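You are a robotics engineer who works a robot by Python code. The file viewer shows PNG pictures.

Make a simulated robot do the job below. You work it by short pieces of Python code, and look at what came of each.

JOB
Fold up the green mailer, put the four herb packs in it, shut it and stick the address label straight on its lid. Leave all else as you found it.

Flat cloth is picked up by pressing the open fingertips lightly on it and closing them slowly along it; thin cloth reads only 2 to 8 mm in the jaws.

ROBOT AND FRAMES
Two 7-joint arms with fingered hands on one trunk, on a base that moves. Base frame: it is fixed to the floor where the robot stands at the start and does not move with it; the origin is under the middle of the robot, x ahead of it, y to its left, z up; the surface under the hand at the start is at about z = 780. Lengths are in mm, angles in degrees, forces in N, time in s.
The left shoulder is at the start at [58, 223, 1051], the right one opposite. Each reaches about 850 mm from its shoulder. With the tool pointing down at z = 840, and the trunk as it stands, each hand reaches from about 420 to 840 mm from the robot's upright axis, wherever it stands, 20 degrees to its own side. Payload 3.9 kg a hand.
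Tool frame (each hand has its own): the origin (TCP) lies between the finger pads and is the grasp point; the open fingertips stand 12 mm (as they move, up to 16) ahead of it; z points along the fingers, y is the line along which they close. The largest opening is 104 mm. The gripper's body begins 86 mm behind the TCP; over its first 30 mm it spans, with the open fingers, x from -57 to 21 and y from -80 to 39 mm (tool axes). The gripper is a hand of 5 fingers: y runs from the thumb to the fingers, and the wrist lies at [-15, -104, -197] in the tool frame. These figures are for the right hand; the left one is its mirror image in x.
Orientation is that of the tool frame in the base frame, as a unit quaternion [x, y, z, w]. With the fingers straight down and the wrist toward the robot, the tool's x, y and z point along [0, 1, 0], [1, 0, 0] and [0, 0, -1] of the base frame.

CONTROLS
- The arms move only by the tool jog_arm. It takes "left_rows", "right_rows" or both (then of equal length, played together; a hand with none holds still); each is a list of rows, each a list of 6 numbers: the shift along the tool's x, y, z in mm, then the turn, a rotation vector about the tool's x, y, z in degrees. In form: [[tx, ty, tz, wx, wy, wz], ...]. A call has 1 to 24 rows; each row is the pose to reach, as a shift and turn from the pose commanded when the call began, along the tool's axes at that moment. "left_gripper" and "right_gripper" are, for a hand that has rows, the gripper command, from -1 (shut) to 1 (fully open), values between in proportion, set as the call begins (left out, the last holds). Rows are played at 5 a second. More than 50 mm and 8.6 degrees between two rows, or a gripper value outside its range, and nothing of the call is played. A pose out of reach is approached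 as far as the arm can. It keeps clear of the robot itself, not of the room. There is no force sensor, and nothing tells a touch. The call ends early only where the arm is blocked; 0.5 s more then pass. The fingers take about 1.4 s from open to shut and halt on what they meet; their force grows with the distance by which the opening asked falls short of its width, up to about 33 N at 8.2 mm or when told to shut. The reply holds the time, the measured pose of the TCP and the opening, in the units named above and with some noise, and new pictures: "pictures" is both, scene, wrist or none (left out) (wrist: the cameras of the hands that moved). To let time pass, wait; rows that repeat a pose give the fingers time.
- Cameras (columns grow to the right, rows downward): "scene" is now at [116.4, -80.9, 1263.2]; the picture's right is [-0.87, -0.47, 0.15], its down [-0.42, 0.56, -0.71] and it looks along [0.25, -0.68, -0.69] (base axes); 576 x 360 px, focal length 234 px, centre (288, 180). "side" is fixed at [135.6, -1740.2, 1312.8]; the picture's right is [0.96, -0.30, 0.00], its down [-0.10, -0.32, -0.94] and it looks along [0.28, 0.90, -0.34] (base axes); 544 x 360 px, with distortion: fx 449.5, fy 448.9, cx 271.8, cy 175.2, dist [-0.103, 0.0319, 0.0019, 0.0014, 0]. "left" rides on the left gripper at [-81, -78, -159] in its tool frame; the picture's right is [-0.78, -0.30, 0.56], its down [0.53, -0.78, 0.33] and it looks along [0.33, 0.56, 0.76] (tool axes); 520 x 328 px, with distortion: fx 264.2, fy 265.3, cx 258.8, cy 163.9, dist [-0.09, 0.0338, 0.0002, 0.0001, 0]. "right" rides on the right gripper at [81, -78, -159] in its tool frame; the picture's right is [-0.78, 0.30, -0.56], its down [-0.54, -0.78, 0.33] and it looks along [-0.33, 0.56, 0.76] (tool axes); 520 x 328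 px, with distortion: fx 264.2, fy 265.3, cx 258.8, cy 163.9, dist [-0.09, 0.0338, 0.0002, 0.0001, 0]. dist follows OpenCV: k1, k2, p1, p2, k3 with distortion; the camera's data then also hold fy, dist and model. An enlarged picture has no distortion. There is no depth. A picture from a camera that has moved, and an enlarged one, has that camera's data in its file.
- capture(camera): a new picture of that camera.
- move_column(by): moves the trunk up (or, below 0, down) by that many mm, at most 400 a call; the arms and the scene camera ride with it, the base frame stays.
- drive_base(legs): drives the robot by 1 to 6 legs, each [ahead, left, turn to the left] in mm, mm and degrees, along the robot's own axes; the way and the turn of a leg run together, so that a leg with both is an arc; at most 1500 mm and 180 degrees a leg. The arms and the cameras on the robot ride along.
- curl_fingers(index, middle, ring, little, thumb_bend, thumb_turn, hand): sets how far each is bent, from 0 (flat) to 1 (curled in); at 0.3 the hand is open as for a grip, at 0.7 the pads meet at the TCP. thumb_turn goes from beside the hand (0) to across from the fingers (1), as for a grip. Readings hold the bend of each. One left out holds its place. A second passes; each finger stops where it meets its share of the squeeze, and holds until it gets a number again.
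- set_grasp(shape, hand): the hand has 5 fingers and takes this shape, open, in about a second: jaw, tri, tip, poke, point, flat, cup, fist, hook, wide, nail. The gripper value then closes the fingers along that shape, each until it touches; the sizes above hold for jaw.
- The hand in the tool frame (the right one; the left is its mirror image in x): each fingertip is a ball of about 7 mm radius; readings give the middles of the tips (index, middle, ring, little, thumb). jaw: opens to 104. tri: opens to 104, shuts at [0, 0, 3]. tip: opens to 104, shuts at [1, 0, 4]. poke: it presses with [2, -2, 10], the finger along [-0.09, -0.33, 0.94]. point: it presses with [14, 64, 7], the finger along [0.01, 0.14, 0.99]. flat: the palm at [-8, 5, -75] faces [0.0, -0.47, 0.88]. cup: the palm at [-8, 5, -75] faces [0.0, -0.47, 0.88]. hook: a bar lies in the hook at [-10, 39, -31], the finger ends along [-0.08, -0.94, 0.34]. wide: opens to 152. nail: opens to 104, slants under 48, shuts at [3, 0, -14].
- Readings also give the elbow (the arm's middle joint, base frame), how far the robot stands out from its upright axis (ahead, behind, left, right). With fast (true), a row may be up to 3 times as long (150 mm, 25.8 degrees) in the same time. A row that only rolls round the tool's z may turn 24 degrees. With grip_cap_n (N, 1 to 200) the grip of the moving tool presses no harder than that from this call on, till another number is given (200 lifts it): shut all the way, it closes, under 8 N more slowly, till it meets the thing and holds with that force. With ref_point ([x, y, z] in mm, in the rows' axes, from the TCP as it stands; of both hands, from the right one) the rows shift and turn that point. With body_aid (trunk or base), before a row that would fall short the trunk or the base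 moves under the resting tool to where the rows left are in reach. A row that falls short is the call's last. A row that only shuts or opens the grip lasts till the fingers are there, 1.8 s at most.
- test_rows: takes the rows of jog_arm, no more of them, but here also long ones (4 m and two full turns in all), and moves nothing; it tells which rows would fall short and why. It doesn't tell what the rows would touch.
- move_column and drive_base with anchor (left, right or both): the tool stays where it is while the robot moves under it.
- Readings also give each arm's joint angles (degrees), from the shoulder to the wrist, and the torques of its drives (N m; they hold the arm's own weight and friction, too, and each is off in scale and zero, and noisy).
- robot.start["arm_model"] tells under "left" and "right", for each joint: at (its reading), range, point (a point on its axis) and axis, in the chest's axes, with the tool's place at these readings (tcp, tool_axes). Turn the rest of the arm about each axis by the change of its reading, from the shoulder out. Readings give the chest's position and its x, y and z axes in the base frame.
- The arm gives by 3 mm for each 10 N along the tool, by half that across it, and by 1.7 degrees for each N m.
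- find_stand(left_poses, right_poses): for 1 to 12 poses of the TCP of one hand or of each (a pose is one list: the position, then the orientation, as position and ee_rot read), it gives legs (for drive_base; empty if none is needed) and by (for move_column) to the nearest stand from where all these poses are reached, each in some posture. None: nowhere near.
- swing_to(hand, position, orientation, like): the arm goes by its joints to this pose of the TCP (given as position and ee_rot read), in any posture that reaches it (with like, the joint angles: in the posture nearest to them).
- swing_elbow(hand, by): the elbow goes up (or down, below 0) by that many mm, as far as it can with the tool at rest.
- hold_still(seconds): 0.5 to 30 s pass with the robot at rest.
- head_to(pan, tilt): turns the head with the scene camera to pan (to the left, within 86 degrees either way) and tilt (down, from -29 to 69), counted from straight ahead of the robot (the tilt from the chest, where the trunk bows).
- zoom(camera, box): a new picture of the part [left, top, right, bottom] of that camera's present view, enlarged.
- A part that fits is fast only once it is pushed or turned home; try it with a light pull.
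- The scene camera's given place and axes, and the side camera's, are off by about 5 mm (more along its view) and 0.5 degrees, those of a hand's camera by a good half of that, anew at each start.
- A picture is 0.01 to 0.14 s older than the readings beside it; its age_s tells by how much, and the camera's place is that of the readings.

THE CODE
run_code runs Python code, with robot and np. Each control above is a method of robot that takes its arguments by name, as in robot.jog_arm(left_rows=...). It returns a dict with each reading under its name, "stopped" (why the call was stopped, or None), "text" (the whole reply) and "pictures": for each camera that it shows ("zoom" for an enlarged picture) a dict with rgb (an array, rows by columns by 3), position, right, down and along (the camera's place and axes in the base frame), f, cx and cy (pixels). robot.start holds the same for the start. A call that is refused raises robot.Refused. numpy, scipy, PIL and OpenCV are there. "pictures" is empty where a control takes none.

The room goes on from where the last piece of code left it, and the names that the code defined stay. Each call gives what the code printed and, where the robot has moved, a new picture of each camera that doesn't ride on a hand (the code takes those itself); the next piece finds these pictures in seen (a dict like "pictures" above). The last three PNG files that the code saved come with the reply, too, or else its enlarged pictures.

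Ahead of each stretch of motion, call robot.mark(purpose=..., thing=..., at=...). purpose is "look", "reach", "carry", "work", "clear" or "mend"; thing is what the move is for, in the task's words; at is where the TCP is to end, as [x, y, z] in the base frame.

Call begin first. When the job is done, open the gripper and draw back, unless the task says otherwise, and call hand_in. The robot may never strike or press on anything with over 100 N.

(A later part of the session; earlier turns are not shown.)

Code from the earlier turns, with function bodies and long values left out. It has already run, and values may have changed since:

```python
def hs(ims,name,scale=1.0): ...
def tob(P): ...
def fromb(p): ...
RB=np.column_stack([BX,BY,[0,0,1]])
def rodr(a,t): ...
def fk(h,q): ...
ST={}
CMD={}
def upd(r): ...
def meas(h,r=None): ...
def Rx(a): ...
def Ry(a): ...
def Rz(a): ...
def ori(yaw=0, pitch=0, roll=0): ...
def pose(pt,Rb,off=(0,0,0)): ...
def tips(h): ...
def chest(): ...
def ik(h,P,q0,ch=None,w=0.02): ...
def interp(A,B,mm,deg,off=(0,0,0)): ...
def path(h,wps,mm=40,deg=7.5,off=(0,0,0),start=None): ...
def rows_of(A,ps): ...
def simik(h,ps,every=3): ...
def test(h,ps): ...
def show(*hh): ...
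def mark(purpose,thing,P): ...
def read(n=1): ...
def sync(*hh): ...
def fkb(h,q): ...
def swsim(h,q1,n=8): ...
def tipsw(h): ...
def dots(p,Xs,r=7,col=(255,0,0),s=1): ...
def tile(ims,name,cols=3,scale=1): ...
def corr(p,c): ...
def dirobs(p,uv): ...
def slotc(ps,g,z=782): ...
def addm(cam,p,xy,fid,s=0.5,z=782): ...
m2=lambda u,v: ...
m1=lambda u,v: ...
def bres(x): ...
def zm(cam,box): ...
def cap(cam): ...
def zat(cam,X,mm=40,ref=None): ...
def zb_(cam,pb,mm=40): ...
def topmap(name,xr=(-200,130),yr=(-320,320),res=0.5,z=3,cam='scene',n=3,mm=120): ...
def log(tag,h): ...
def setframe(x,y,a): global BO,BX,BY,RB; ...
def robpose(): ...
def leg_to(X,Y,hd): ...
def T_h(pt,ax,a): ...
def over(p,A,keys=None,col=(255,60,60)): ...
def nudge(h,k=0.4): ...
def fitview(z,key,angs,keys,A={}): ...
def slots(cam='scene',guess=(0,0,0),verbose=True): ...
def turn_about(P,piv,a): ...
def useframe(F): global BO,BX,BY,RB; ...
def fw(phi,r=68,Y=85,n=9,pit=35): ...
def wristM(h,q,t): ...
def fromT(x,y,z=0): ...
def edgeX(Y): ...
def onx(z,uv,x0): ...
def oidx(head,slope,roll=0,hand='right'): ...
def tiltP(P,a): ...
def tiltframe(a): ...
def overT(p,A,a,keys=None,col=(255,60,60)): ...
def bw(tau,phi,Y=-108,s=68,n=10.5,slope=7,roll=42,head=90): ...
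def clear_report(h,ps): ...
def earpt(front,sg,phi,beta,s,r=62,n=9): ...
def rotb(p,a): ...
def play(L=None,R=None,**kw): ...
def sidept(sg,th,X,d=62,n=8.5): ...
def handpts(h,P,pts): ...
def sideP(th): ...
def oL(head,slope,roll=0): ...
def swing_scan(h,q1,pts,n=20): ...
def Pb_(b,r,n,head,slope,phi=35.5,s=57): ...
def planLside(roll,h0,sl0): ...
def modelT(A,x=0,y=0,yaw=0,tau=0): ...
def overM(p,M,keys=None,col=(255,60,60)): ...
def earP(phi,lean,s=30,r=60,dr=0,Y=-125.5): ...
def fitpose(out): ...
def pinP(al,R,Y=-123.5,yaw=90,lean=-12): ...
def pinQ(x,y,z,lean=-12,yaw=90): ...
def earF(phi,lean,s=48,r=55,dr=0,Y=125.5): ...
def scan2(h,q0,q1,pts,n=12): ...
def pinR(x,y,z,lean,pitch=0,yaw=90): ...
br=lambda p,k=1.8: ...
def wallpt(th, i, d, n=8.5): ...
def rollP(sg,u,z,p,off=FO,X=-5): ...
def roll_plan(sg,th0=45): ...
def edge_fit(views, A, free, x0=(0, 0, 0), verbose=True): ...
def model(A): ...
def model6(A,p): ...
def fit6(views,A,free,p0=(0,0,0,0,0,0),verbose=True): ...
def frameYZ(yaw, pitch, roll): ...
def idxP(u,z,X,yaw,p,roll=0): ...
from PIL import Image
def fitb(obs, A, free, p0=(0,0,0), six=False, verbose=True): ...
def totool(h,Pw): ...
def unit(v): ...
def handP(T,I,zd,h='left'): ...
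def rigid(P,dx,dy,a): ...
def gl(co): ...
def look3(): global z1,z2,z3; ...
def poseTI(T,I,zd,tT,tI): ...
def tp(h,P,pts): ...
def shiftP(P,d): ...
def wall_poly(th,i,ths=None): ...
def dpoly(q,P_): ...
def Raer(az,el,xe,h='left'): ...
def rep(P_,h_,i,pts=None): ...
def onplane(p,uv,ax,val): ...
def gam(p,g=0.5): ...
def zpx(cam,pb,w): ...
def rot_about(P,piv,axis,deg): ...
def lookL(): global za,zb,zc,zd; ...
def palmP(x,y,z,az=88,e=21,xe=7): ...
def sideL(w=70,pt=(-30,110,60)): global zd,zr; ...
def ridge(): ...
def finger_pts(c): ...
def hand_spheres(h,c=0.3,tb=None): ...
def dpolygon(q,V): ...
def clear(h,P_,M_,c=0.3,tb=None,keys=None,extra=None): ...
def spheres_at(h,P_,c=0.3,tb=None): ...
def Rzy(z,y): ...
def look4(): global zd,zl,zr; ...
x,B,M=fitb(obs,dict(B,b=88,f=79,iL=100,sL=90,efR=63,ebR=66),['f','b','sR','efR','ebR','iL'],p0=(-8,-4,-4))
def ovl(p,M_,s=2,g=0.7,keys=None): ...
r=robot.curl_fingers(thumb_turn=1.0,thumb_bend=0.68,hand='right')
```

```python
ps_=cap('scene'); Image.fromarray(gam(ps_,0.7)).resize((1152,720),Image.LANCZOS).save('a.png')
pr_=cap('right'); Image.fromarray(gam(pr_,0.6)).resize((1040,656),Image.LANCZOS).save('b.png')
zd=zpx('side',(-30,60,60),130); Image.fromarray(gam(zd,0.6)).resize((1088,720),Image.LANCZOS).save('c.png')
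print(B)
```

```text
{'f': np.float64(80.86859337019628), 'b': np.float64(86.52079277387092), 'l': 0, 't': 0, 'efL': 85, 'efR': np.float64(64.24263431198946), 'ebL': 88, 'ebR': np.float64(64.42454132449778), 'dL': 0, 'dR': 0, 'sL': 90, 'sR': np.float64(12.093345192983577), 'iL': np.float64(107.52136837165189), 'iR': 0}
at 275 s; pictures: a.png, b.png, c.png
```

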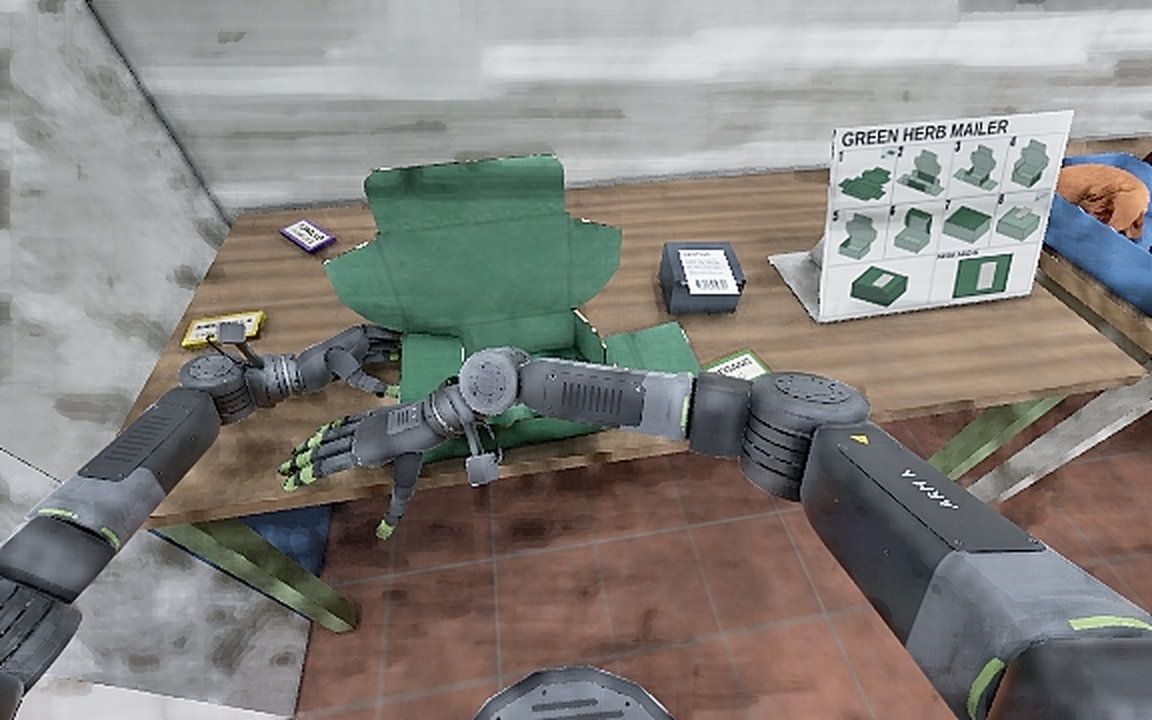

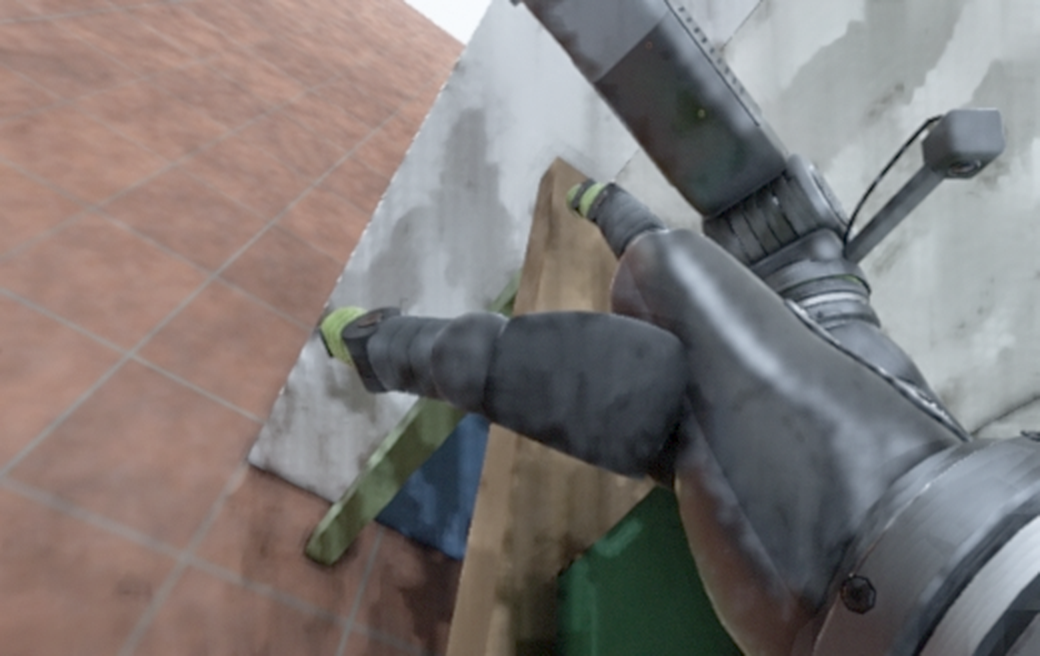

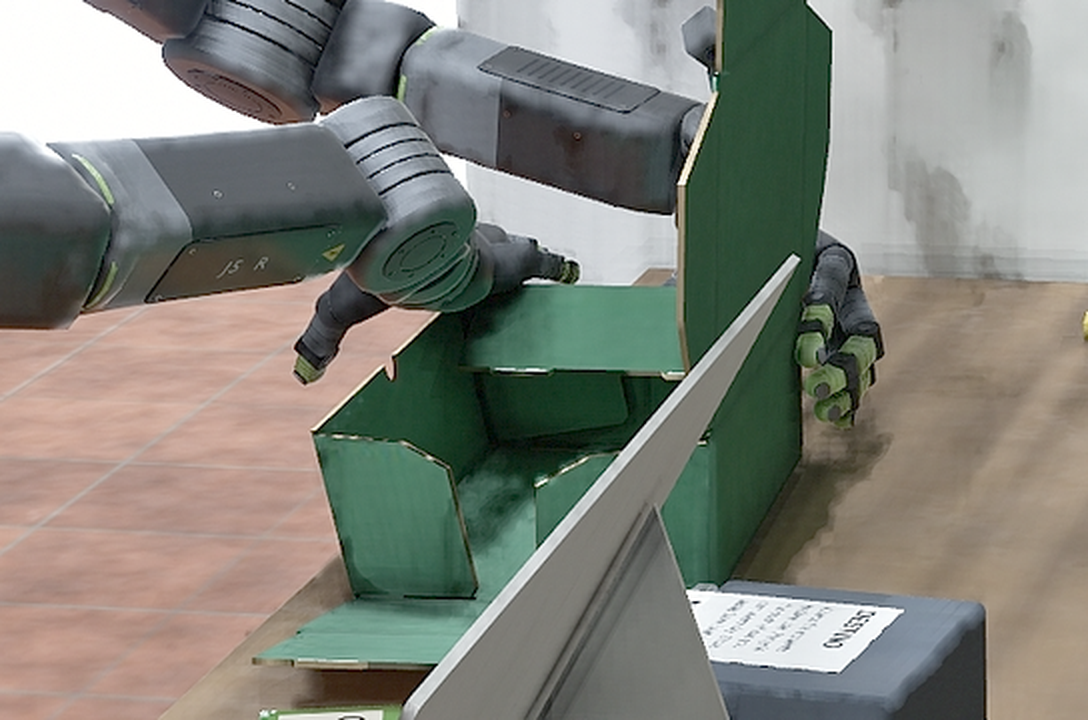

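```python
def thumb_pt(tb): return np.array([0,np.interp(tb,[0,0.3,0.7],[-78,-60,-8]),np.interp(tb,[0,0.3,0.7],[-8,2,3])])
IXr=np.array([6,59,3.])
def RK(T,I,zd):
    T=np.array(T,float);I=np.array(I,float); L=np.linalg.norm(I-T)
    tbs=np.linspace(0,0.7,71); tb=tbs[np.argmin([abs(np.linalg.norm(IXr-thumb_pt(t))-L) for t in tbs])]
    return poseTI(T,I,zd,thumb_pt(tb),IXr),tb
def panel_angle(S,s_of=lambda i:np.interp(i,[105,180],[38,75])):
    # largest panel angle forced by the spheres
    for i in np.arange(95,200,1.0):
        W=wall_poly(90,i,s_of(i)); a=np.array([128-W[2][0],W[2][1]]); b=np.array([128-W[3][0],W[3][1]]); d=unit(b-a); n=np.array([-np.cos(np.radians(180-i)),np.sin(np.radians(180-i))])
        m=(np.abs(S[:,0])<82); q=S[m][:,1:3]-a; al=q@d; nn=q@n
        ok=(al>-3)&(al<84)&(nn>-60)
        g=np.where(ok,nn-S[m][:,3]-1.5,99)
        if g.min()>=0: return i,int(np.arange(len(S))[m][np.argmin(g)]),round(float(al[np.argmin(g)]))
LS=spheres_at('left',CMD['left'],0.3,0.42)
Mup=model({**B,'f':90,'b':90})
KK=[RK((-90,75,64),(2,92,112),(0.1,0.45,-0.88)),RK((-90,75,64),(8,92,85),(0.0,0.55,-0.83)),RK((-90,78,62),(8,100,60),(-0.1,0.65,-0.75)),RK((-90,82,60),(8,112,45),(-0.2,0.72,-0.66))]
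for P,tb in KK:
    S=spheres_at('right',P,0.3,tb)
    print('tb',tb,'tcp',tob(P[0]).round(),'R',(RB.T@P[1]).T.round(2).tolist(),panel_angle(S),clear('right',P,Mup,0.3,tb,keys=['f','b','l','efR','ebR','dR','dL','sL'],extra=LS))
    print('   tips',S[[5,11,17,23,24]][:,:3].round().tolist(),'cam',S[-2].round())
simik('right',path('right',[shiftP(CMD['right'],(0,-40,50))]+[k[0] for k in KK]),2)
```

```text
tb 0.41000000000000003 tcp [-50.  79.  86.] R [[-0.31, 0.85, 0.42], [0.89, 0.11, 0.44], [0.33, 0.51, -0.8]] (np.float64(95.0), 17, 61) {'f': (-1, 24), 'Z': (57, 24), 'other': 56}
   tips [[2.0, 92.0, 112.0], [7.0, 77.0, 105.0], [12.0, 61.0, 100.0], [10.0, 40.0, 105.0], [-90.0, 75.0, 64.0]] cam [-206.   57.  218.   28.]
tb 0.43 tcp [-49.  79.  74.] R [[-0.2, 0.81, 0.55], [0.98, 0.12, 0.18], [0.08, 0.57, -0.82]] (np.float64(117.0), 11, 46) {'f': (0, 24), 'Z': (56, 24), 'other': 39}
   tips [[8.0, 92.0, 85.0], [11.0, 78.0, 76.0], [14.0, 63.0, 69.0], [14.0, 41.0, 72.0], [-91.0, 75.0, 64.0]] cam [-162.   43.  242.   28.]
tb 0.44 tcp [-49.  84.  62.] R [[-0.09, 0.75, 0.66], [0.98, 0.17, -0.05], [-0.15, 0.64, -0.75]] (np.float64(156.0), 5, 33) {'f': (-3, 26), 'Z': (32, 17), 'other': 23}
   tips [[8.0, 100.0, 60.0], [10.0, 87.0, 49.0], [12.0, 73.0, 40.0], [13.0, 51.0, 41.0], [-91.0, 78.0, 62.0]] cam [-114.   25.  248.   28.]
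tb 0.42 tcp [-47.  91.  53.] R [[-0.03, 0.68, 0.74], [0.95, 0.25, -0.18], [-0.31, 0.7, -0.65]] (np.float64(180.0), 5, 40) {'f': (-11, 26), 'sL': (7, 5), 'Z': (13, 23), 'other': 14}
   tips [[8.0, 112.0, 45.0], [9.0, 101.0, 32.0], [10.0, 87.0, 22.0], [13.0, 65.0, 20.0], [-90.0, 82.0, 60.0]] cam [-78.  11. 241.  28.]
0 [ 66.   9. -84.  79. 107. -41. -46.] 0.0 elbow [-243. -285.  211.] wrist [-88. -27. 181.]
2 [ 69.  15. -85.  87. 103. -35. -34.] 0.0 elbow [-247. -322.  226.] wrist [-100.  -58.  203.]
4 [ 67.  20. -86.  94.  81. -24.  -5.] 0.0 elbow [-257. -345.  223.] wrist [-126.  -73.  197.]
6 [ 54.  20. -72. 100.  49. -32.  21.] 0.0 elbow [-294. -344.  166.] wrist [-152.  -78.  192.]
8 [ 42.  17. -61. 104.  27. -41.  37.] 0.0 elbow [-332. -322.  118.] wrist [-176.  -72.  190.]
10 [ 33.  11. -54. 107.   9. -49.  48.] 0.0 elbow [-363. -286.   85.] wrist [-196.  -56.  190.]
12 [ 32.   7. -50. 106.   7. -56.  53.] 0.0 elbow [-367. -266.   78.] wrist [-191.  -50.  198.]
14 [ 35.   7. -48. 102.  20. -61.  52.] 0.0 elbow [-350. -265.   88.] wrist [-164.  -58.  208.]
16 [ 38.   6. -46.  97.  32. -62.  50.] 0.0 elbow [-338. -263.   96.] wrist [-135.  -68.  208.]
18 [ 39.   4. -43.  89.  44. -63.  46.] 0.0 elbow [-328. -257.  103.] wrist [-103.  -77.  199.]
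19 [ 40.   3. -42.  84.  51. -64.  42.] 0.0 elbow [-323. -251.  106.] wrist [-86. -82. 190.]
at 275 s; pictures: none, as the robot has not moved
```

```python
def rep(KK):
  for P,tb in KK:
    S=spheres_at('right',P,0.3,tb)
    q=S[25:]; d=dpolygon(q[:,:3],Mup['f'])-q[:,3]-1.5
    print('tb',round(tb,2),'tcp',tob(P[0]).round(),'R',(RB.T@P[1]).T.round(2).tolist(),panel_angle(S),clear('right',P,Mup,0.3,tb,keys=['f','b','l','efR','ebR','dR','dL','sL'],extra=LS),'thumb shaft',d[:4].round())
    print('   tips',S[[5,11,17,23,24]][:,:3].round().tolist(),'cam',S[-2].round())
KK=[RK((-90,82,66),(-20,95,100),(0.1,0.45,-0.88)),RK((-90,82,66),(-14,94,80),(0.05,0.52,-0.85)),RK((-90,82,66),(-15,100,60),(0.0,0.6,-0.8)),RK((-90,84,66),(-20,112,46),(0,0.66,-0.75))]
rep(KK)
print()
KK=[RK((-90,70,66),(-20,95,100),(0.1,0.45,-0.88)),RK((-90,74,66),(-14,94,80),(0.05,0.52,-0.85)),RK((-90,88,65),(-10,100,60),(0.0,0.6,-0.8)),RK((-90,100,60),(-10,112,46),(0,0.66,-0.75))]
rep(KK)
simik('right',path('right',[shiftP(CMD['right'],(0,-40,50))]+[k[0] for k in KK]),2)
```

```text
tb 0.61 tcp [-73.  83.  76.] R [[-0.28, 0.86, 0.43], [0.91, 0.1, 0.4], [0.3, 0.5, -0.81]] (np.float64(100.0), 17, 59) {'f': (0, 24), 'Z': (58, 24), 'other': 47} thumb shaft [11. 21. 32. 47.]
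   tips [[-20.0, 95.0, 100.0], [-15.0, 80.0, 93.0], [-11.0, 64.0, 88.0], [-13.0, 43.0, 92.0], [-90.0, 82.0, 66.0]] cam [-224.   63.  215.   28.]
tb 0.62 tcp [-72.  82.  71.] R [[-0.15, 0.85, 0.51], [0.99, 0.09, 0.14], [0.08, 0.53, -0.85]] (np.float64(123.0), 5, 28) {'f': (-1, 24), 'Z': (58, 17), 'other': 35} thumb shaft [ 7. 16. 27. 42.]
   tips [[-14.0, 94.0, 80.0], [-11.0, 80.0, 71.0], [-9.0, 64.0, 65.0], [-10.0, 42.0, 69.0], [-89.0, 82.0, 66.0]] cam [-180.   59.  245.   28.]
tb 0.62 tcp [-72.  83.  66.] R [[-0.07, 0.81, 0.59], [0.98, 0.17, -0.12], [-0.2, 0.57, -0.8]] (np.float64(156.0), 5, 33) {'f': (0, 24), 'Z': (35, 17), 'other': 23} thumb shaft [ 4.  9. 20. 36.]
   tips [[-15.0, 100.0, 60.0], [-14.0, 86.0, 50.0], [-12.0, 71.0, 42.0], [-10.0, 49.0, 45.0], [-90.0, 82.0, 66.0]] cam [-126.   43.  261.   28.]
tb 0.62 tcp [-72.  88.  62.] R [[-0.04, 0.77, 0.63], [0.9, 0.3, -0.3], [-0.42, 0.56, -0.71]] (np.float64(180.0), 5, 39) {'f': (-1, 25), 'sL': (7, 5), 'Z': (19, 17), 'other': 16} thumb shaft [-1.  2. 14. 33.]
   tips [[-20.0, 112.0, 46.0], [-19.0, 99.0, 35.0], [-17.0, 84.0, 27.0], [-12.0, 63.0, 28.0], [-90.0, 84.0, 66.0]] cam [-80.  34. 261.  28.]

tb 0.59 tcp [-71.  74.  77.] R [[-0.4, 0.83, 0.39], [0.89, 0.24, 0.39], [0.23, 0.5, -0.83]] (np.float64(99.0), 17, 58) {'f': (-1, 24), 'Z': (59, 24), 'other': 47} thumb shaft [ 9. 17. 28. 44.]
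   tips [[-20.0, 95.0, 100.0], [-13.0, 81.0, 93.0], [-7.0, 65.0, 89.0], [-6.0, 44.0, 95.0], [-90.0, 70.0, 66.0]] cam [-218.   40.  217.   28.]
tb 0.6 tcp [-70.  76.  71.] R [[-0.23, 0.84, 0.5], [0.97, 0.19, 0.14], [0.03, 0.51, -0.86]] (np.float64(123.0), 5, 28) {'f': (0, 24), 'Z': (58, 17), 'other': 35} thumb shaft [ 7. 14. 25. 41.]
   tips [[-14.0, 94.0, 80.0], [-10.0, 80.0, 72.0], [-6.0, 64.0, 66.0], [-5.0, 43.0, 70.0], [-90.0, 74.0, 66.0]] cam [-176.   45.  245.   28.]
tb 0.59 tcp [-68.  88.  65.] R [[-0.01, 0.81, 0.59], [0.99, 0.09, -0.1], [-0.13, 0.59, -0.8]] (np.float64(156.0), 5, 33) {'f': (0, 24), 'Z': (35, 17), 'other': 22} thumb shaft [ 4.  9. 19. 34.]
   tips [[-10.0, 100.0, 60.0], [-10.0, 86.0, 50.0], [-9.0, 71.0, 42.0], [-9.0, 49.0, 45.0], [-90.0, 88.0, 65.0]] cam [-129.   51.  258.   28.]
tb 0.59 tcp [-67. 100.  57.] R [[0.07, 0.76, 0.65], [0.97, 0.09, -0.22], [-0.22, 0.64, -0.73]] (np.float64(180.0), 5, 39) {'f': (-1, 24), 'sL': (7, 5), 'Z': (19, 17), 'other': 12} thumb shaft [ 1.  3.  9. 24.]
   tips [[-10.0, 112.0, 46.0], [-11.0, 99.0, 35.0], [-12.0, 84.0, 26.0], [-12.0, 62.0, 27.0], [-89.0, 100.0, 60.0]] cam [-105.   49.  253.   28.]
0 [ 66.   9. -84.  79. 107. -41. -46.] 0.0 elbow [-243. -285.  211.] wrist [-88. -27. 181.]
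2 [ 69.  16. -85.  87. 103. -35. -34.] 0.0 elbow [-246. -323.  227.] wrist [-101.  -58.  203.]
4 [ 68.  20. -86.  95.  80. -25.  -3.] 0.0 elbow [-258. -347.  224.] wrist [-128.  -74.  198.]
6 [ 55.  21. -74. 101.  49. -33.  24.] 0.0 elbow [-293. -349.  171.] wrist [-156.  -80.  194.]
8 [ 44.  19. -64. 106.  28. -43.  40.] 0.0 elbow [-328. -333.  126.] wrist [-182.  -76.  193.]
10 [ 36.  14. -57. 109.  11. -53.  52.] 0.0 elbow [-356. -305.   94.] wrist [-203.  -63.  195.]
12 [ 39.  12. -55. 107.  20. -60.  54.] 0.0 elbow [-340. -294.  102.] wrist [-184.  -59.  211.]
14 [ 40.   9. -53. 103.  26. -66.  58.] 0.0 elbow [-330. -280.  106.] wrist [-164.  -54.  221.]
16 [ 41.   6. -50.  99.  31. -70.  62.] 0.0 elbow [-324. -264.  108.] wrist [-145.  -48.  224.]
18 [ 41.   4. -48.  93.  37. -70.  62.] 0.0 elbow [-322. -252.  107.] wrist [-126.  -48.  214.]
at 275 s; pictures: none, as the robot has not moved
```

```python
K1,K2,K3,K4=[k[0] for k in KK]
K0=shiftP(K1,(-28,-5,38))
mark('reach','front wall and left inner wall of the mailer',shiftP(K1,(-28,0,0)))
pp=path('right',[shiftP(CMD['right'],(0,-15,35)),shiftP(K1,(-28,-15,60))])
for P in pp[::2]: print(clear('right',P,model(B),0.0,0.7,extra=LS))
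r=play(R=pp)
upd(robot.set_grasp(shape='jaw',hand='right'))
upd(robot.curl_fingers(thumb_bend=0.59,thumb_turn=1,hand='right'))
show()
zd=zpx('side',(-30,60,60),130); Image.fromarray(gam(zd,0.6)).resize((1088,720),Image.LANCZOS).save('c.png')
zr=cap('right'); Image.fromarray(gam(zr,0.6)).resize((1040,656),Image.LANCZOS).save('b.png')
```

```text
{'f': (8, 27), 'Z': (34, 24), 'other': 70}
{'Z': (54, 24), 'other': 67}
{'f': (12, 24), 'Z': (74, 24), 'other': 72}
{'Z': (94, 24), 'other': 93}
{'Z': (114, 24), 'other': 122}
left tcp [ 39.4 120.7  55.3] meas-cmd [ 0.7 -1.8 -1.7] rot [-0.1  0.2  0.2] gap 89.1 q [ 44.  41. -45.  61. 137. -56. -15.] elbow [-279.  403.  173.]
   tips [[91.6, 96.1, 59.7], [94.6, 99.6, 44.0], [97.4, 106.8, 29.2], [102.0, 129.3, 18.7], [-5.8, 133.7, 57.7]] bend [0.31, 0.3, 0.3, 0.32, 0.44, 0.97]
right tcp [-98.2  59.5 136.8] meas-cmd [ 0.5  0.4 -0.3] rot [-0.   0.2  0.3] gap 65.1 q [ 49.  21. -65. 121.  15. -62.  66.] elbow [-313. -350.  148.]
   tips [[-48.0, 80.7, 159.4], [-40.3, 67.4, 152.7], [-34.1, 52.3, 149.8], [-37.3, 27.4, 156.5], [-116.0, 55.3, 126.5]] bend [0.3, 0.3, 0.3, 0.33, 0.6, 1.0]
at 280 s; pictures: scene, side, c.png, b.png
```

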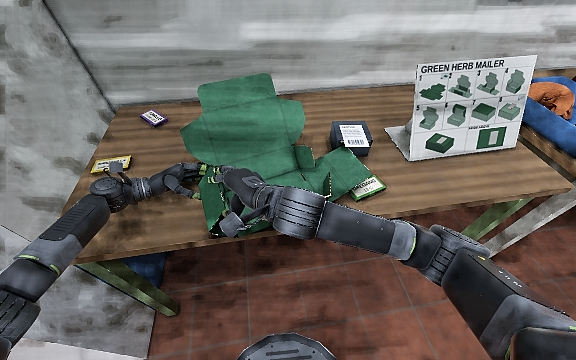

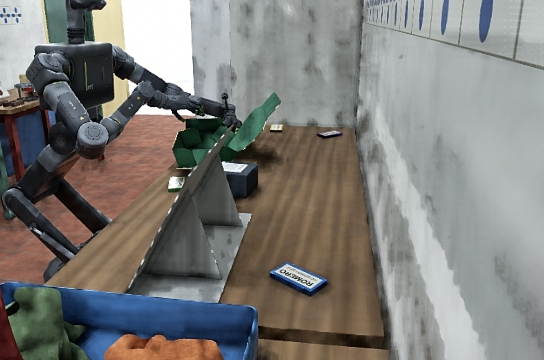

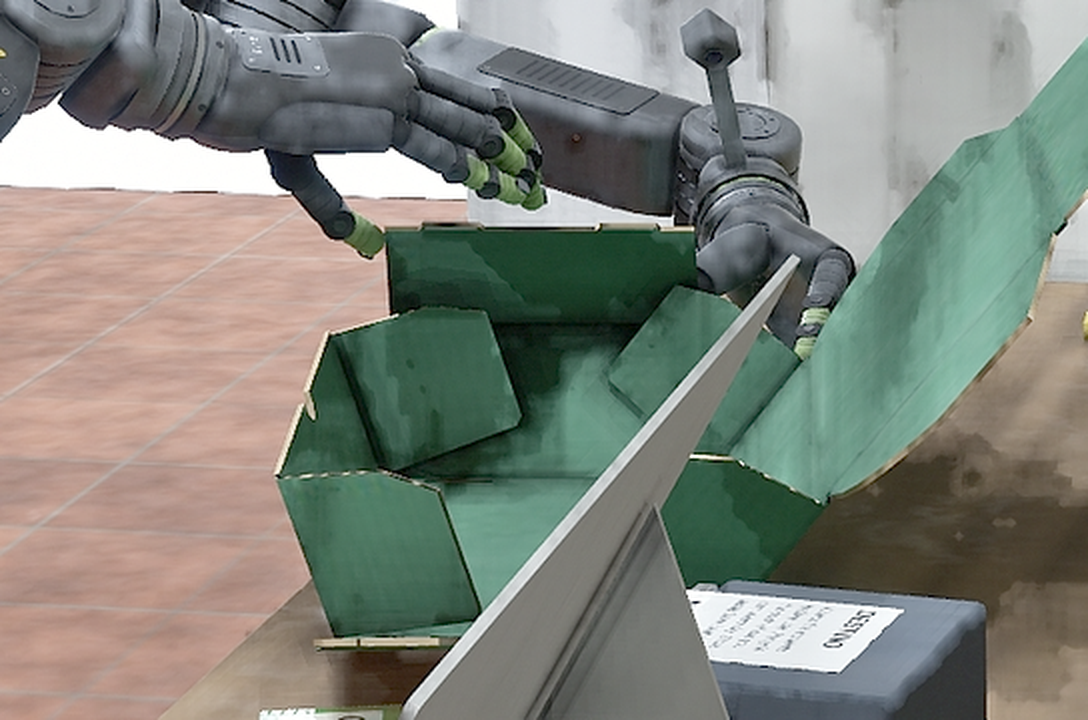

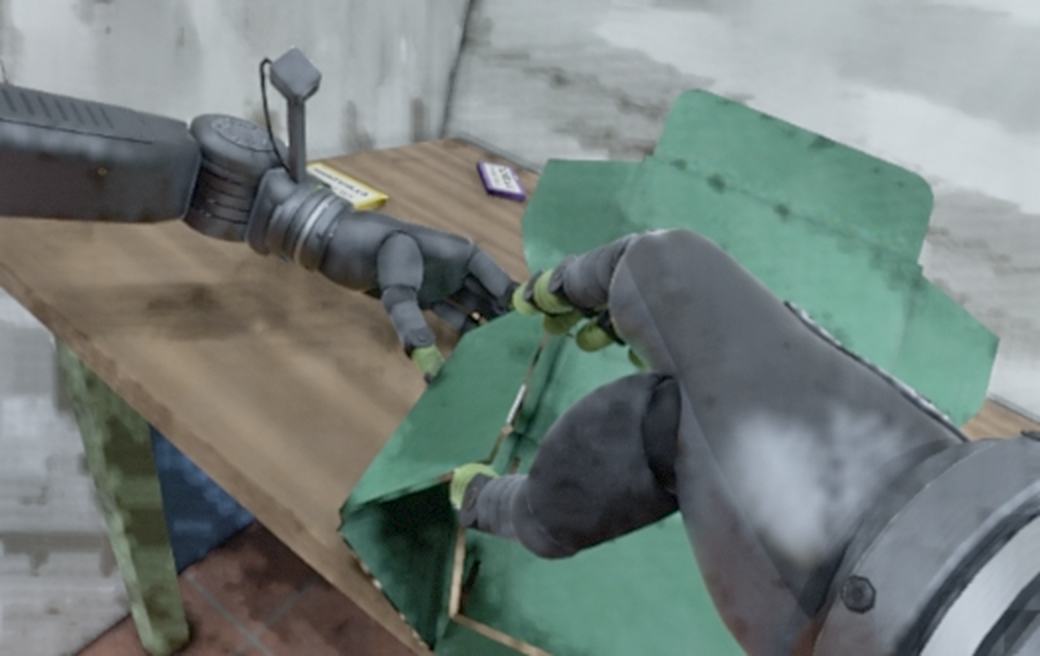

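```python
z1=zpx('scene',(0,-30,40),230); Image.fromarray(gam(z1,0.65)).resize((1152,720),Image.LANCZOS).save('a.png')
z2=zpx('side',(0,0,70),150); Image.fromarray(gam(z2,0.6)).resize((1088,720),Image.LANCZOS).save('c.png')
zl=cap('left'); Image.fromarray(gam(zl,0.6)).resize((1040,656),Image.LANCZOS).save('b.png')
```

```text
at 280 s; pictures: a.png, c.png, b.png
```

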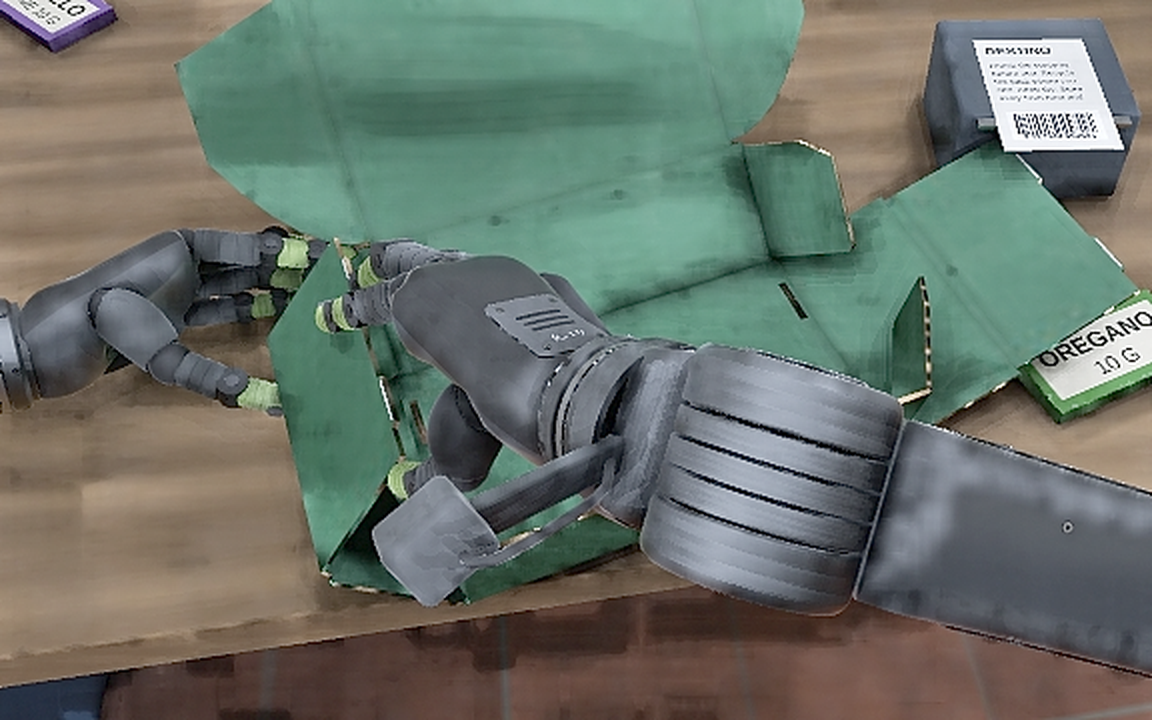

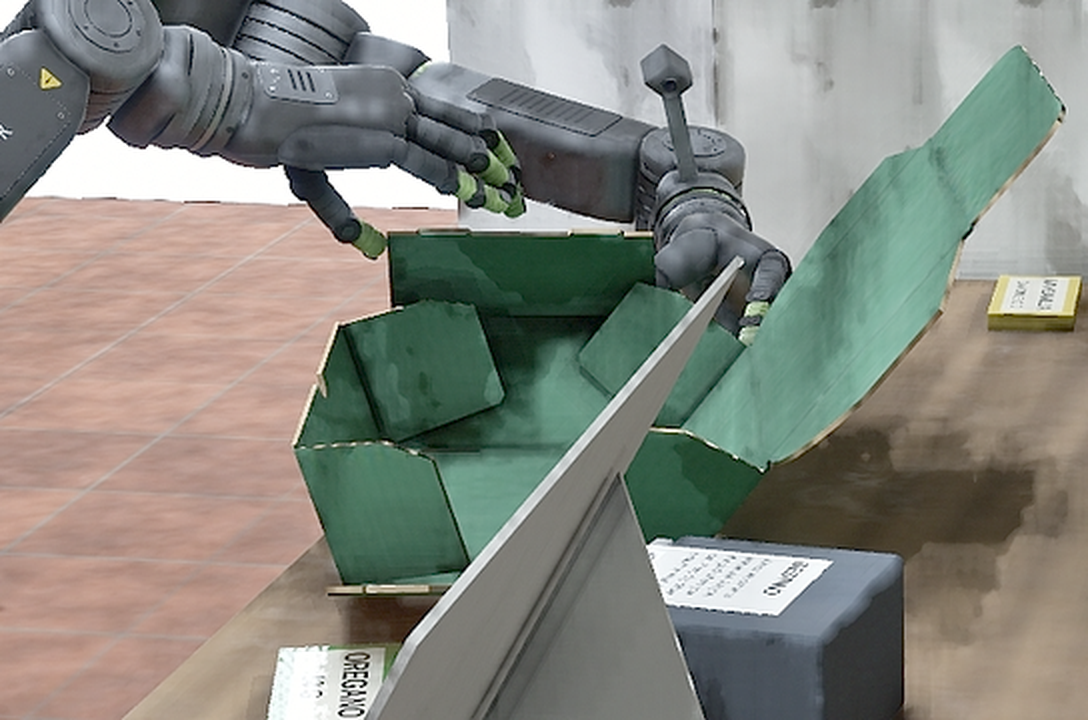

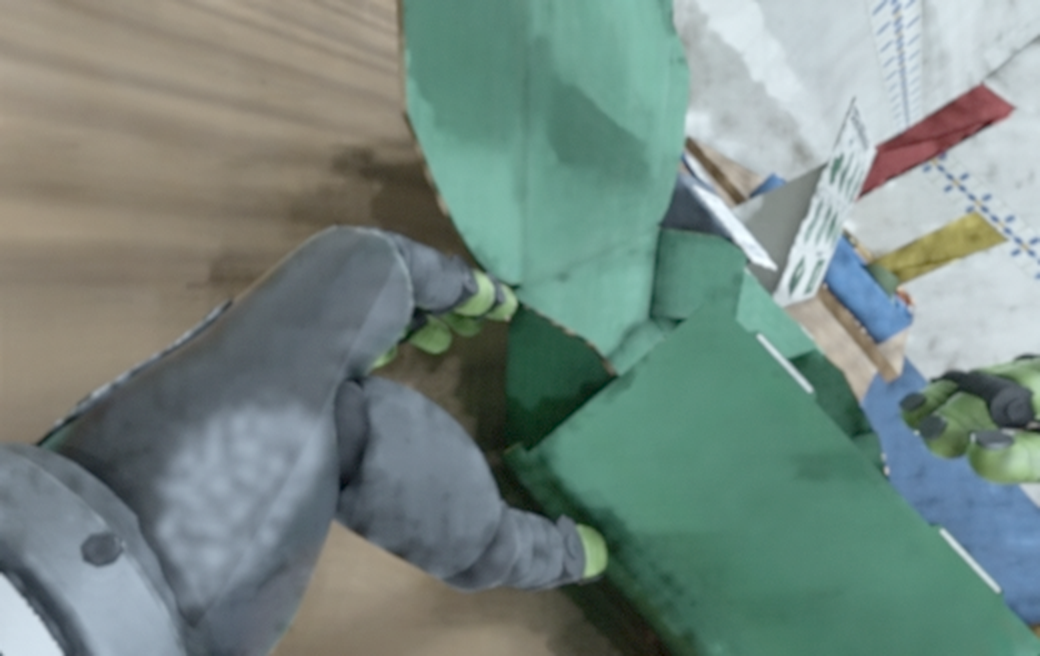

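```python
obs=[(z1,'b',0,(770,258)),(z1,'b',1,(735,143)),(z1,'slot',6,(781,284)),(z1,'slot',8,(804,318)),(z1,'iR',2,(1000,142)),(z1,'iR',11,(1137,289)),(z1,'ebR',3,(831,152)),(z1,'ebR',4,(803,141)),(z1,'dL',4,(211,166)),(z1,'dL',5,(176,66)),(z1,'sL',3,(322,572)),(z1,'sL',2,(268,338)),(z1,'iL',2,(335,238)),(z1,'efR',3,(921,278)),
(z2,'f',1,(295,446)),(z2,'f',2,(337,323)),(z2,'b',1,(768,467)),(z2,'iL',11,(389,233)),(z2,'efL',2,(503,400)),(z2,'efL',3,(477,305)),(z2,'ebL',3,(641,283)),(z2,'ebL',2,(578,357)),(z2,'iR',11,(329,592))]
x,B,M=fitb(obs,{**B,'b':55,'sL':65,'iL':80,'f':74},['f','b','sL','iL','sR','efL','ebL','efR','ebR'],p0=(0,-20,12))
Image.fromarray(ovl(z1,M)).save('a.png'); Image.fromarray(ovl(z2,M)).save('c.png')
```

```text
pose [-10.2 -59.3  11.2] {'f': np.float64(74.8), 'b': np.float64(48.1), 'sL': np.float64(46.7), 'iL': np.float64(82.6), 'sR': np.float64(19.6), 'efL': np.float64(69.5), 'ebL': np.float64(90.0), 'efR': np.float64(61.0), 'ebR': np.float64(65.0)}
res [[0.2, 1.1], [3.4, -0.6], [-1.2, -1.1], [-1.9, -0.2], [-1.9, -2.1], [-0.0, 5.9], [0.6, -1.0], [-3.2, -2.1], [-1.2, -4.0], [-0.1, -3.9], [2.4, 7.7], [1.6, 0.1], [-1.0, -1.3], [-0.3, 2.7], [0.0, 1.3], [3.5, 1.1], [1.4, 1.7], [-2.6, 1.9], [1.2, -2.6], [-1.0, 2.3], [-2.4, 1.0], [-1.1, -1.1], [-4.9, 0.1]]
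at 280 s; pictures: a.png, c.png
```

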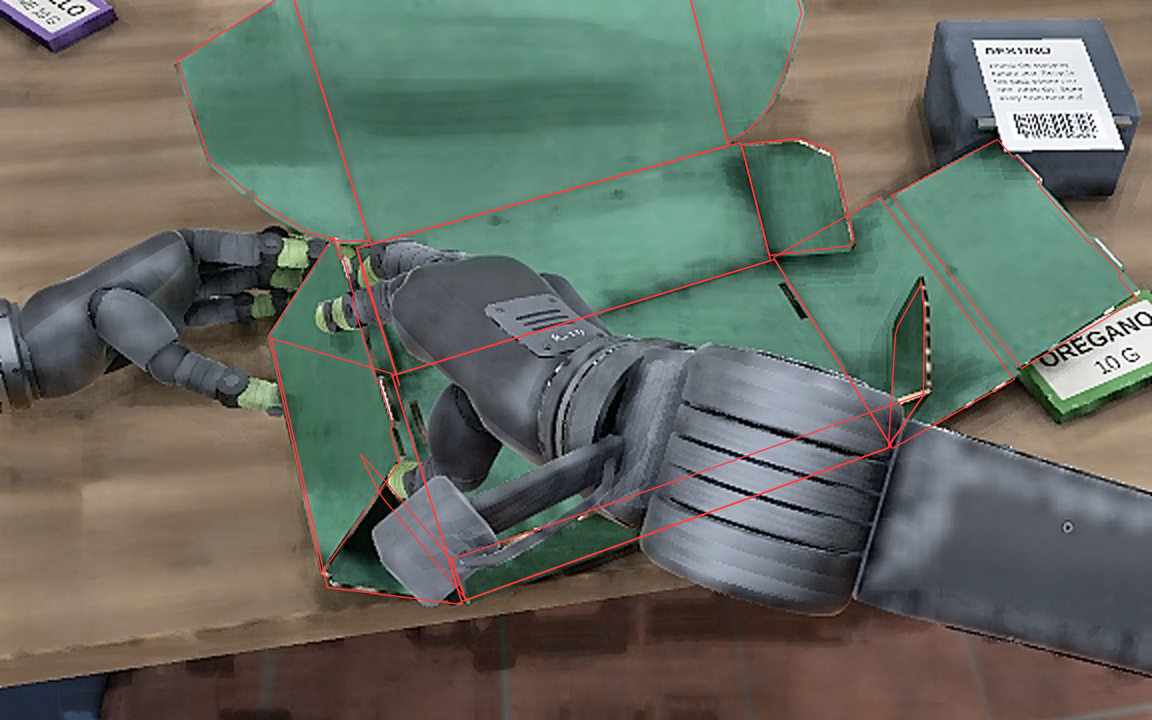

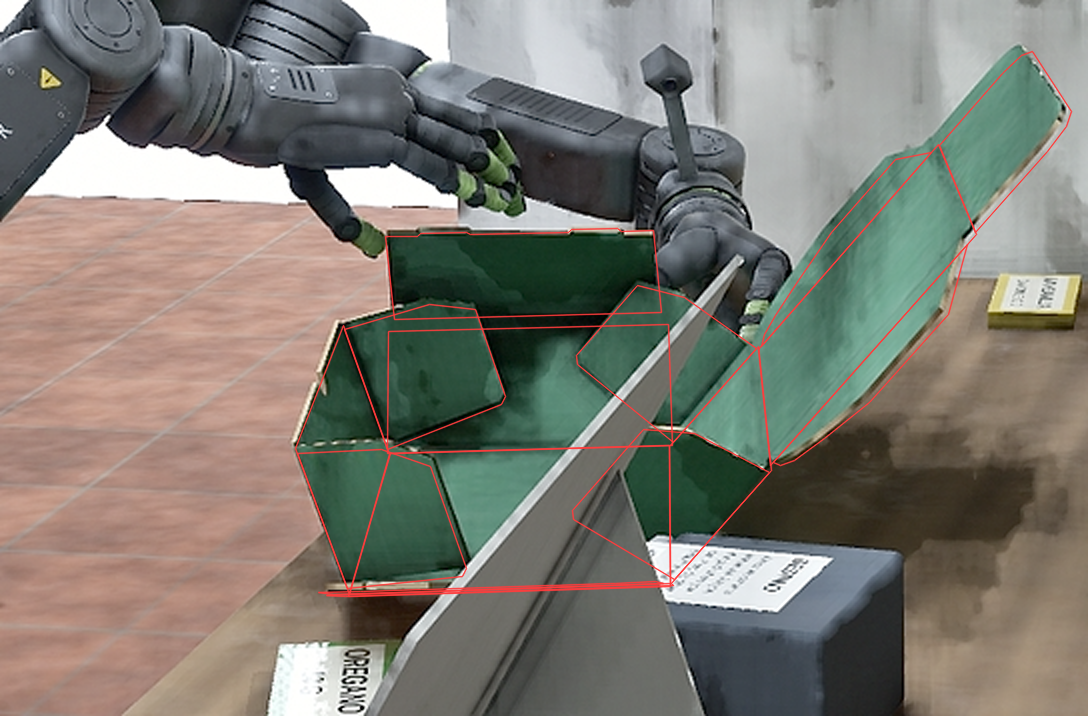

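```python
setframe(x[0],x[1],x[2]); M=model(B)
def earP(P,b,be):
    P=rot_about(P,(81.5,-125.5,0),(0,0,1),90-be)
    return rot_about(P,(81.5,0,1.5),(0,1,0),90-b)
def pinB(p,X0=36,z0=48): return pose((X0,-125.5,z0),Rzy((np.sin(np.radians(p)),0,-np.cos(np.radians(p))),(0,1,0)),(0,0,3.5))
Pg=earP(pinB(48),B['b'],B['ebR'])
Ppre=(Pg[0]-Pg[1][:,2]*70,Pg[1])
print('grasp',tob(Pg[0]).round(),(RB.T@Pg[1]).T.round(2),clear('right',Pg,M,0.46),clear('right',Ppre,M,0.46))
arc=[earP(pinB(48),b,B['ebR']) for b in np.linspace(B['b'],90,7)[1:]]+[earP(pinB(48),90,be) for be in (74,83,92)]+[earP(pinB(p),90,92) for p in(52,56)]
for P,b,be in [(arc[5],90,65),(arc[6],90,74),(arc[7],90,83),(arc[8],90,92),(arc[9],90,92),(arc[10],90,92)]:
    print(b,be,clear('right',P,model({**B,'f':90,'b':b,'ebR':be}),0.69),clear('right',P,model({**B,'f':90,'b':b,'ebR':be,'efR':82}),0.69,keys=['efR']))
simik('right',path('right',[Ppre,Pg])+arc,2)
# left: floor pin
Rfl=Raer(0,-22,0); Lf=pose((-25,45,10.5),Rfl,(11,59,4))
print('L',tob(Lf[0]).round(),clear('left',Lf,M,0.3),clear('left',Lf,model({**B,'f':90,'b':90}),0.3,0.55,extra=spheres_at('right',arc[-1],0.69)))
L1=shiftP(CMD['left'],(-10,45,25)); L2=pose((-30,190,170),Rzy((-.3,-.5,-.8),(.95,-.2,-.2))); L3=shiftP(Lf,(0,5,115))
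pl=path('left',[L1,L2,L3,Lf])
for P in pl: print(tob(P[0]).round(),clear('left',P,M,0.3))
simik('left',pl,2)
```

```text
grasp [  82. -146.   67.] [[-0.95 -0.28 -0.15]
 [-0.31  0.91  0.28]
 [ 0.05  0.31 -0.95]] {'Z': (46, 24)} {'Z': (112, 24)}
90 65 {'efR': (9, 0), 'ebR': (-1, 5), 'Z': (36, 5)} {'efR': (0, 2), 'Z': (36, 5)}
90 74 {'efR': (11, 29), 'ebR': (-1, 17), 'Z': (36, 5)} {'efR': (5, 1), 'Z': (36, 5)}
90 83 {'efR': (13, 27), 'ebR': (-1, 17), 'Z': (36, 5)} {'efR': (10, 29), 'Z': (36, 5)}
90 92 {'efR': (7, 28), 'ebR': (-1, 11), 'Z': (36, 5)} {'efR': (11, 26), 'Z': (36, 5)}
90 92 {'efR': (2, 28), 'ebR': (-1, 17), 'Z': (35, 5)} {'efR': (9, 28), 'Z': (35, 5)}
90 92 {'efR': (-3, 28), 'ebR': (-1, 17), 'Z': (35, 5)} {'efR': (6, 29), 'Z': (35, 5)}
0 [ 53.  27. -66. 118.  25. -50.  58.] 0.0 elbow [-359. -257.  172.] wrist [-199.  -13.  253.]
2 [ 66.  37. -75. 108.  55. -29.  31.] 0.0 elbow [-360. -304.  238.] wrist [-152.  -84.  253.]
4 [ 63.  36. -65.  94.  99. -37. -26.] 0.0 elbow [-361. -300.  227.] wrist [-100. -148.  255.]
6 [ 64.  30. -57.  75. 114. -58. -56.] 0.0 elbow [-337. -280.  227.] wrist [ -46. -204.  261.]
8 [ 72.  22. -56.  50. 118. -79. -80.] 0.0 elbow [-293. -248.  255.] wrist [  10. -251.  270.]
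10 [  85.    6.  -60.    7.  117. -100. -110.] 15.3 elbow [-234. -175.  321.] wrist [  46. -284.  284.]
11 [  86.    7.  -61.    7.  114. -102. -116.] 38.8 elbow [-235. -179.  327.] wrist [  45. -291.  295.]
12 [  87.    8.  -63.    7.  112. -105. -123.] 61.2 elbow [-235. -182.  332.] wrist [  44. -296.  306.]
13 [  84.    7.  -63.    7.  112. -102. -124.] 62.3 elbow [-235. -176.  316.] wrist [  44. -285.  275.]
14 [  82.    6.  -64.    7.  112.  -99. -126.] 64.8 elbow [-235. -170.  301.] wrist [  44. -274.  246.]
15 [  81.    6.  -63.    7.  112.  -97. -132.] 43.7 elbow [-237. -173.  299.] wrist [  40. -281.  242.]
16 [  81.    7.  -62.    7.  112.  -96. -137.] 23.4 elbow [-239. -177.  295.] wrist [  36. -288.  235.]
17 [  80.    8.  -61.    7.  112.  -94. -144.] 4.0 elbow [-242. -182.  291.] wrist [  31. -296.  226.]
18 [  72.   20.  -58.   34.  114.  -85. -138.] 0.0 elbow [-287. -239.  252.] wrist [   8. -298.  218.]
20 [  61.   30.  -54.   55.  114.  -73. -143.] 0.0 elbow [-343. -277.  214.] wrist [ -42. -298.  193.]
22 [  55.   37.  -55.   77.  104.  -50. -118.] 0.0 elbow [-388. -301.  200.] wrist [ -89. -252.  193.]
24 [  51.   40.  -57.   87.   93.  -37. -105.] 0.0 elbow [-408. -307.  192.] wrist [-117. -223.  183.]
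25 [  49.   40.  -55.   88.   93.  -33. -109.] 0.0 elbow [-417. -306.  184.] wrist [-126. -223.  173.]
L [-78.  34.  36.] {'f': (4, 26), 'Z': (4, 5)} {'f': (7, 27), 'Z': (4, 5), 'other': 86}
[ 78. 191.  70.] {'dL': (12, 5), 'Z': (24, 23)}
[ 73. 214.  82.] {'Z': (37, 23)}
[ 56. 210.  97.] {'Z': (52, 23)}
[ 39. 206. 111.] {'iL': (11, 11), 'Z': (67, 23)}
[ 22. 202. 126.] {'iL': (15, 11), 'Z': (84, 23)}
[  4. 198. 141.] {'Z': (101, 23)}
[-13. 194. 155.] {'Z': (118, 17)}
[-30. 190. 170.] {'Z': (134, 17)}
[-40. 160. 166.] {'iL': (15, 5), 'Z': (131, 17)}
[-49. 130. 163.] {'iL': (1, 11), 'Z': (128, 17)}
[-59.  99. 159.] {'iL': (5, 17), 'Z': (125, 17)}
[-69.  69. 155.] {'Z': (123, 11)}
[-78.  39. 151.] {'Z': (119, 5)}
[-78.  37. 113.] {'Z': (81, 5)}
[-78.  36.  75.] {'Z': (42, 5)}
[-78.  34.  36.] {'f': (4, 26), 'Z': (4, 5)}
0 [ 42.  45. -44.  65. 138. -56. -14.] 0.0 elbow [-180.  527.  177.] wrist [ 92. 410. 112.]
2 [ 41.  56. -47.  81. 133. -47.  -2.] 0.0 elbow [-196.  577.  210.] wrist [ 61. 423. 165.]
4 [ 51.  66. -56. 102. 107. -38.  31.] 0.0 elbow [-202.  610.  265.] wrist [  8. 392. 243.]
6 [ 60.  68. -58. 118.  79. -51.  65.] 0.0 elbow [-194.  612.  288.] wrist [-44. 350. 313.]
8 [ 70.  56. -62. 122.  68. -74.  82.] 0.0 elbow [-145.  560.  287.] wrist [-76. 273. 356.]
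10 [ 79.  37. -70. 115.  66. -92.  91.] 0.0 elbow [-93. 459. 294.] wrist [-89. 165. 370.]
12 [  84.   18.  -76.  100.   67. -104.   95.] 0.0 elbow [-77. 350. 310.] wrist [-101.   54.  373.]
14 [ 77.  18. -82.  99.  60. -97.  95.] 0.0 elbow [-85. 352. 272.] wrist [-101.   51.  297.]
15 [ 74.  18. -84.  97.  56. -93.  95.] 0.0 elbow [-91. 352. 254.] wrist [-101.   49.  258.]
at 280 s; pictures: none, as the robot has not moved
```

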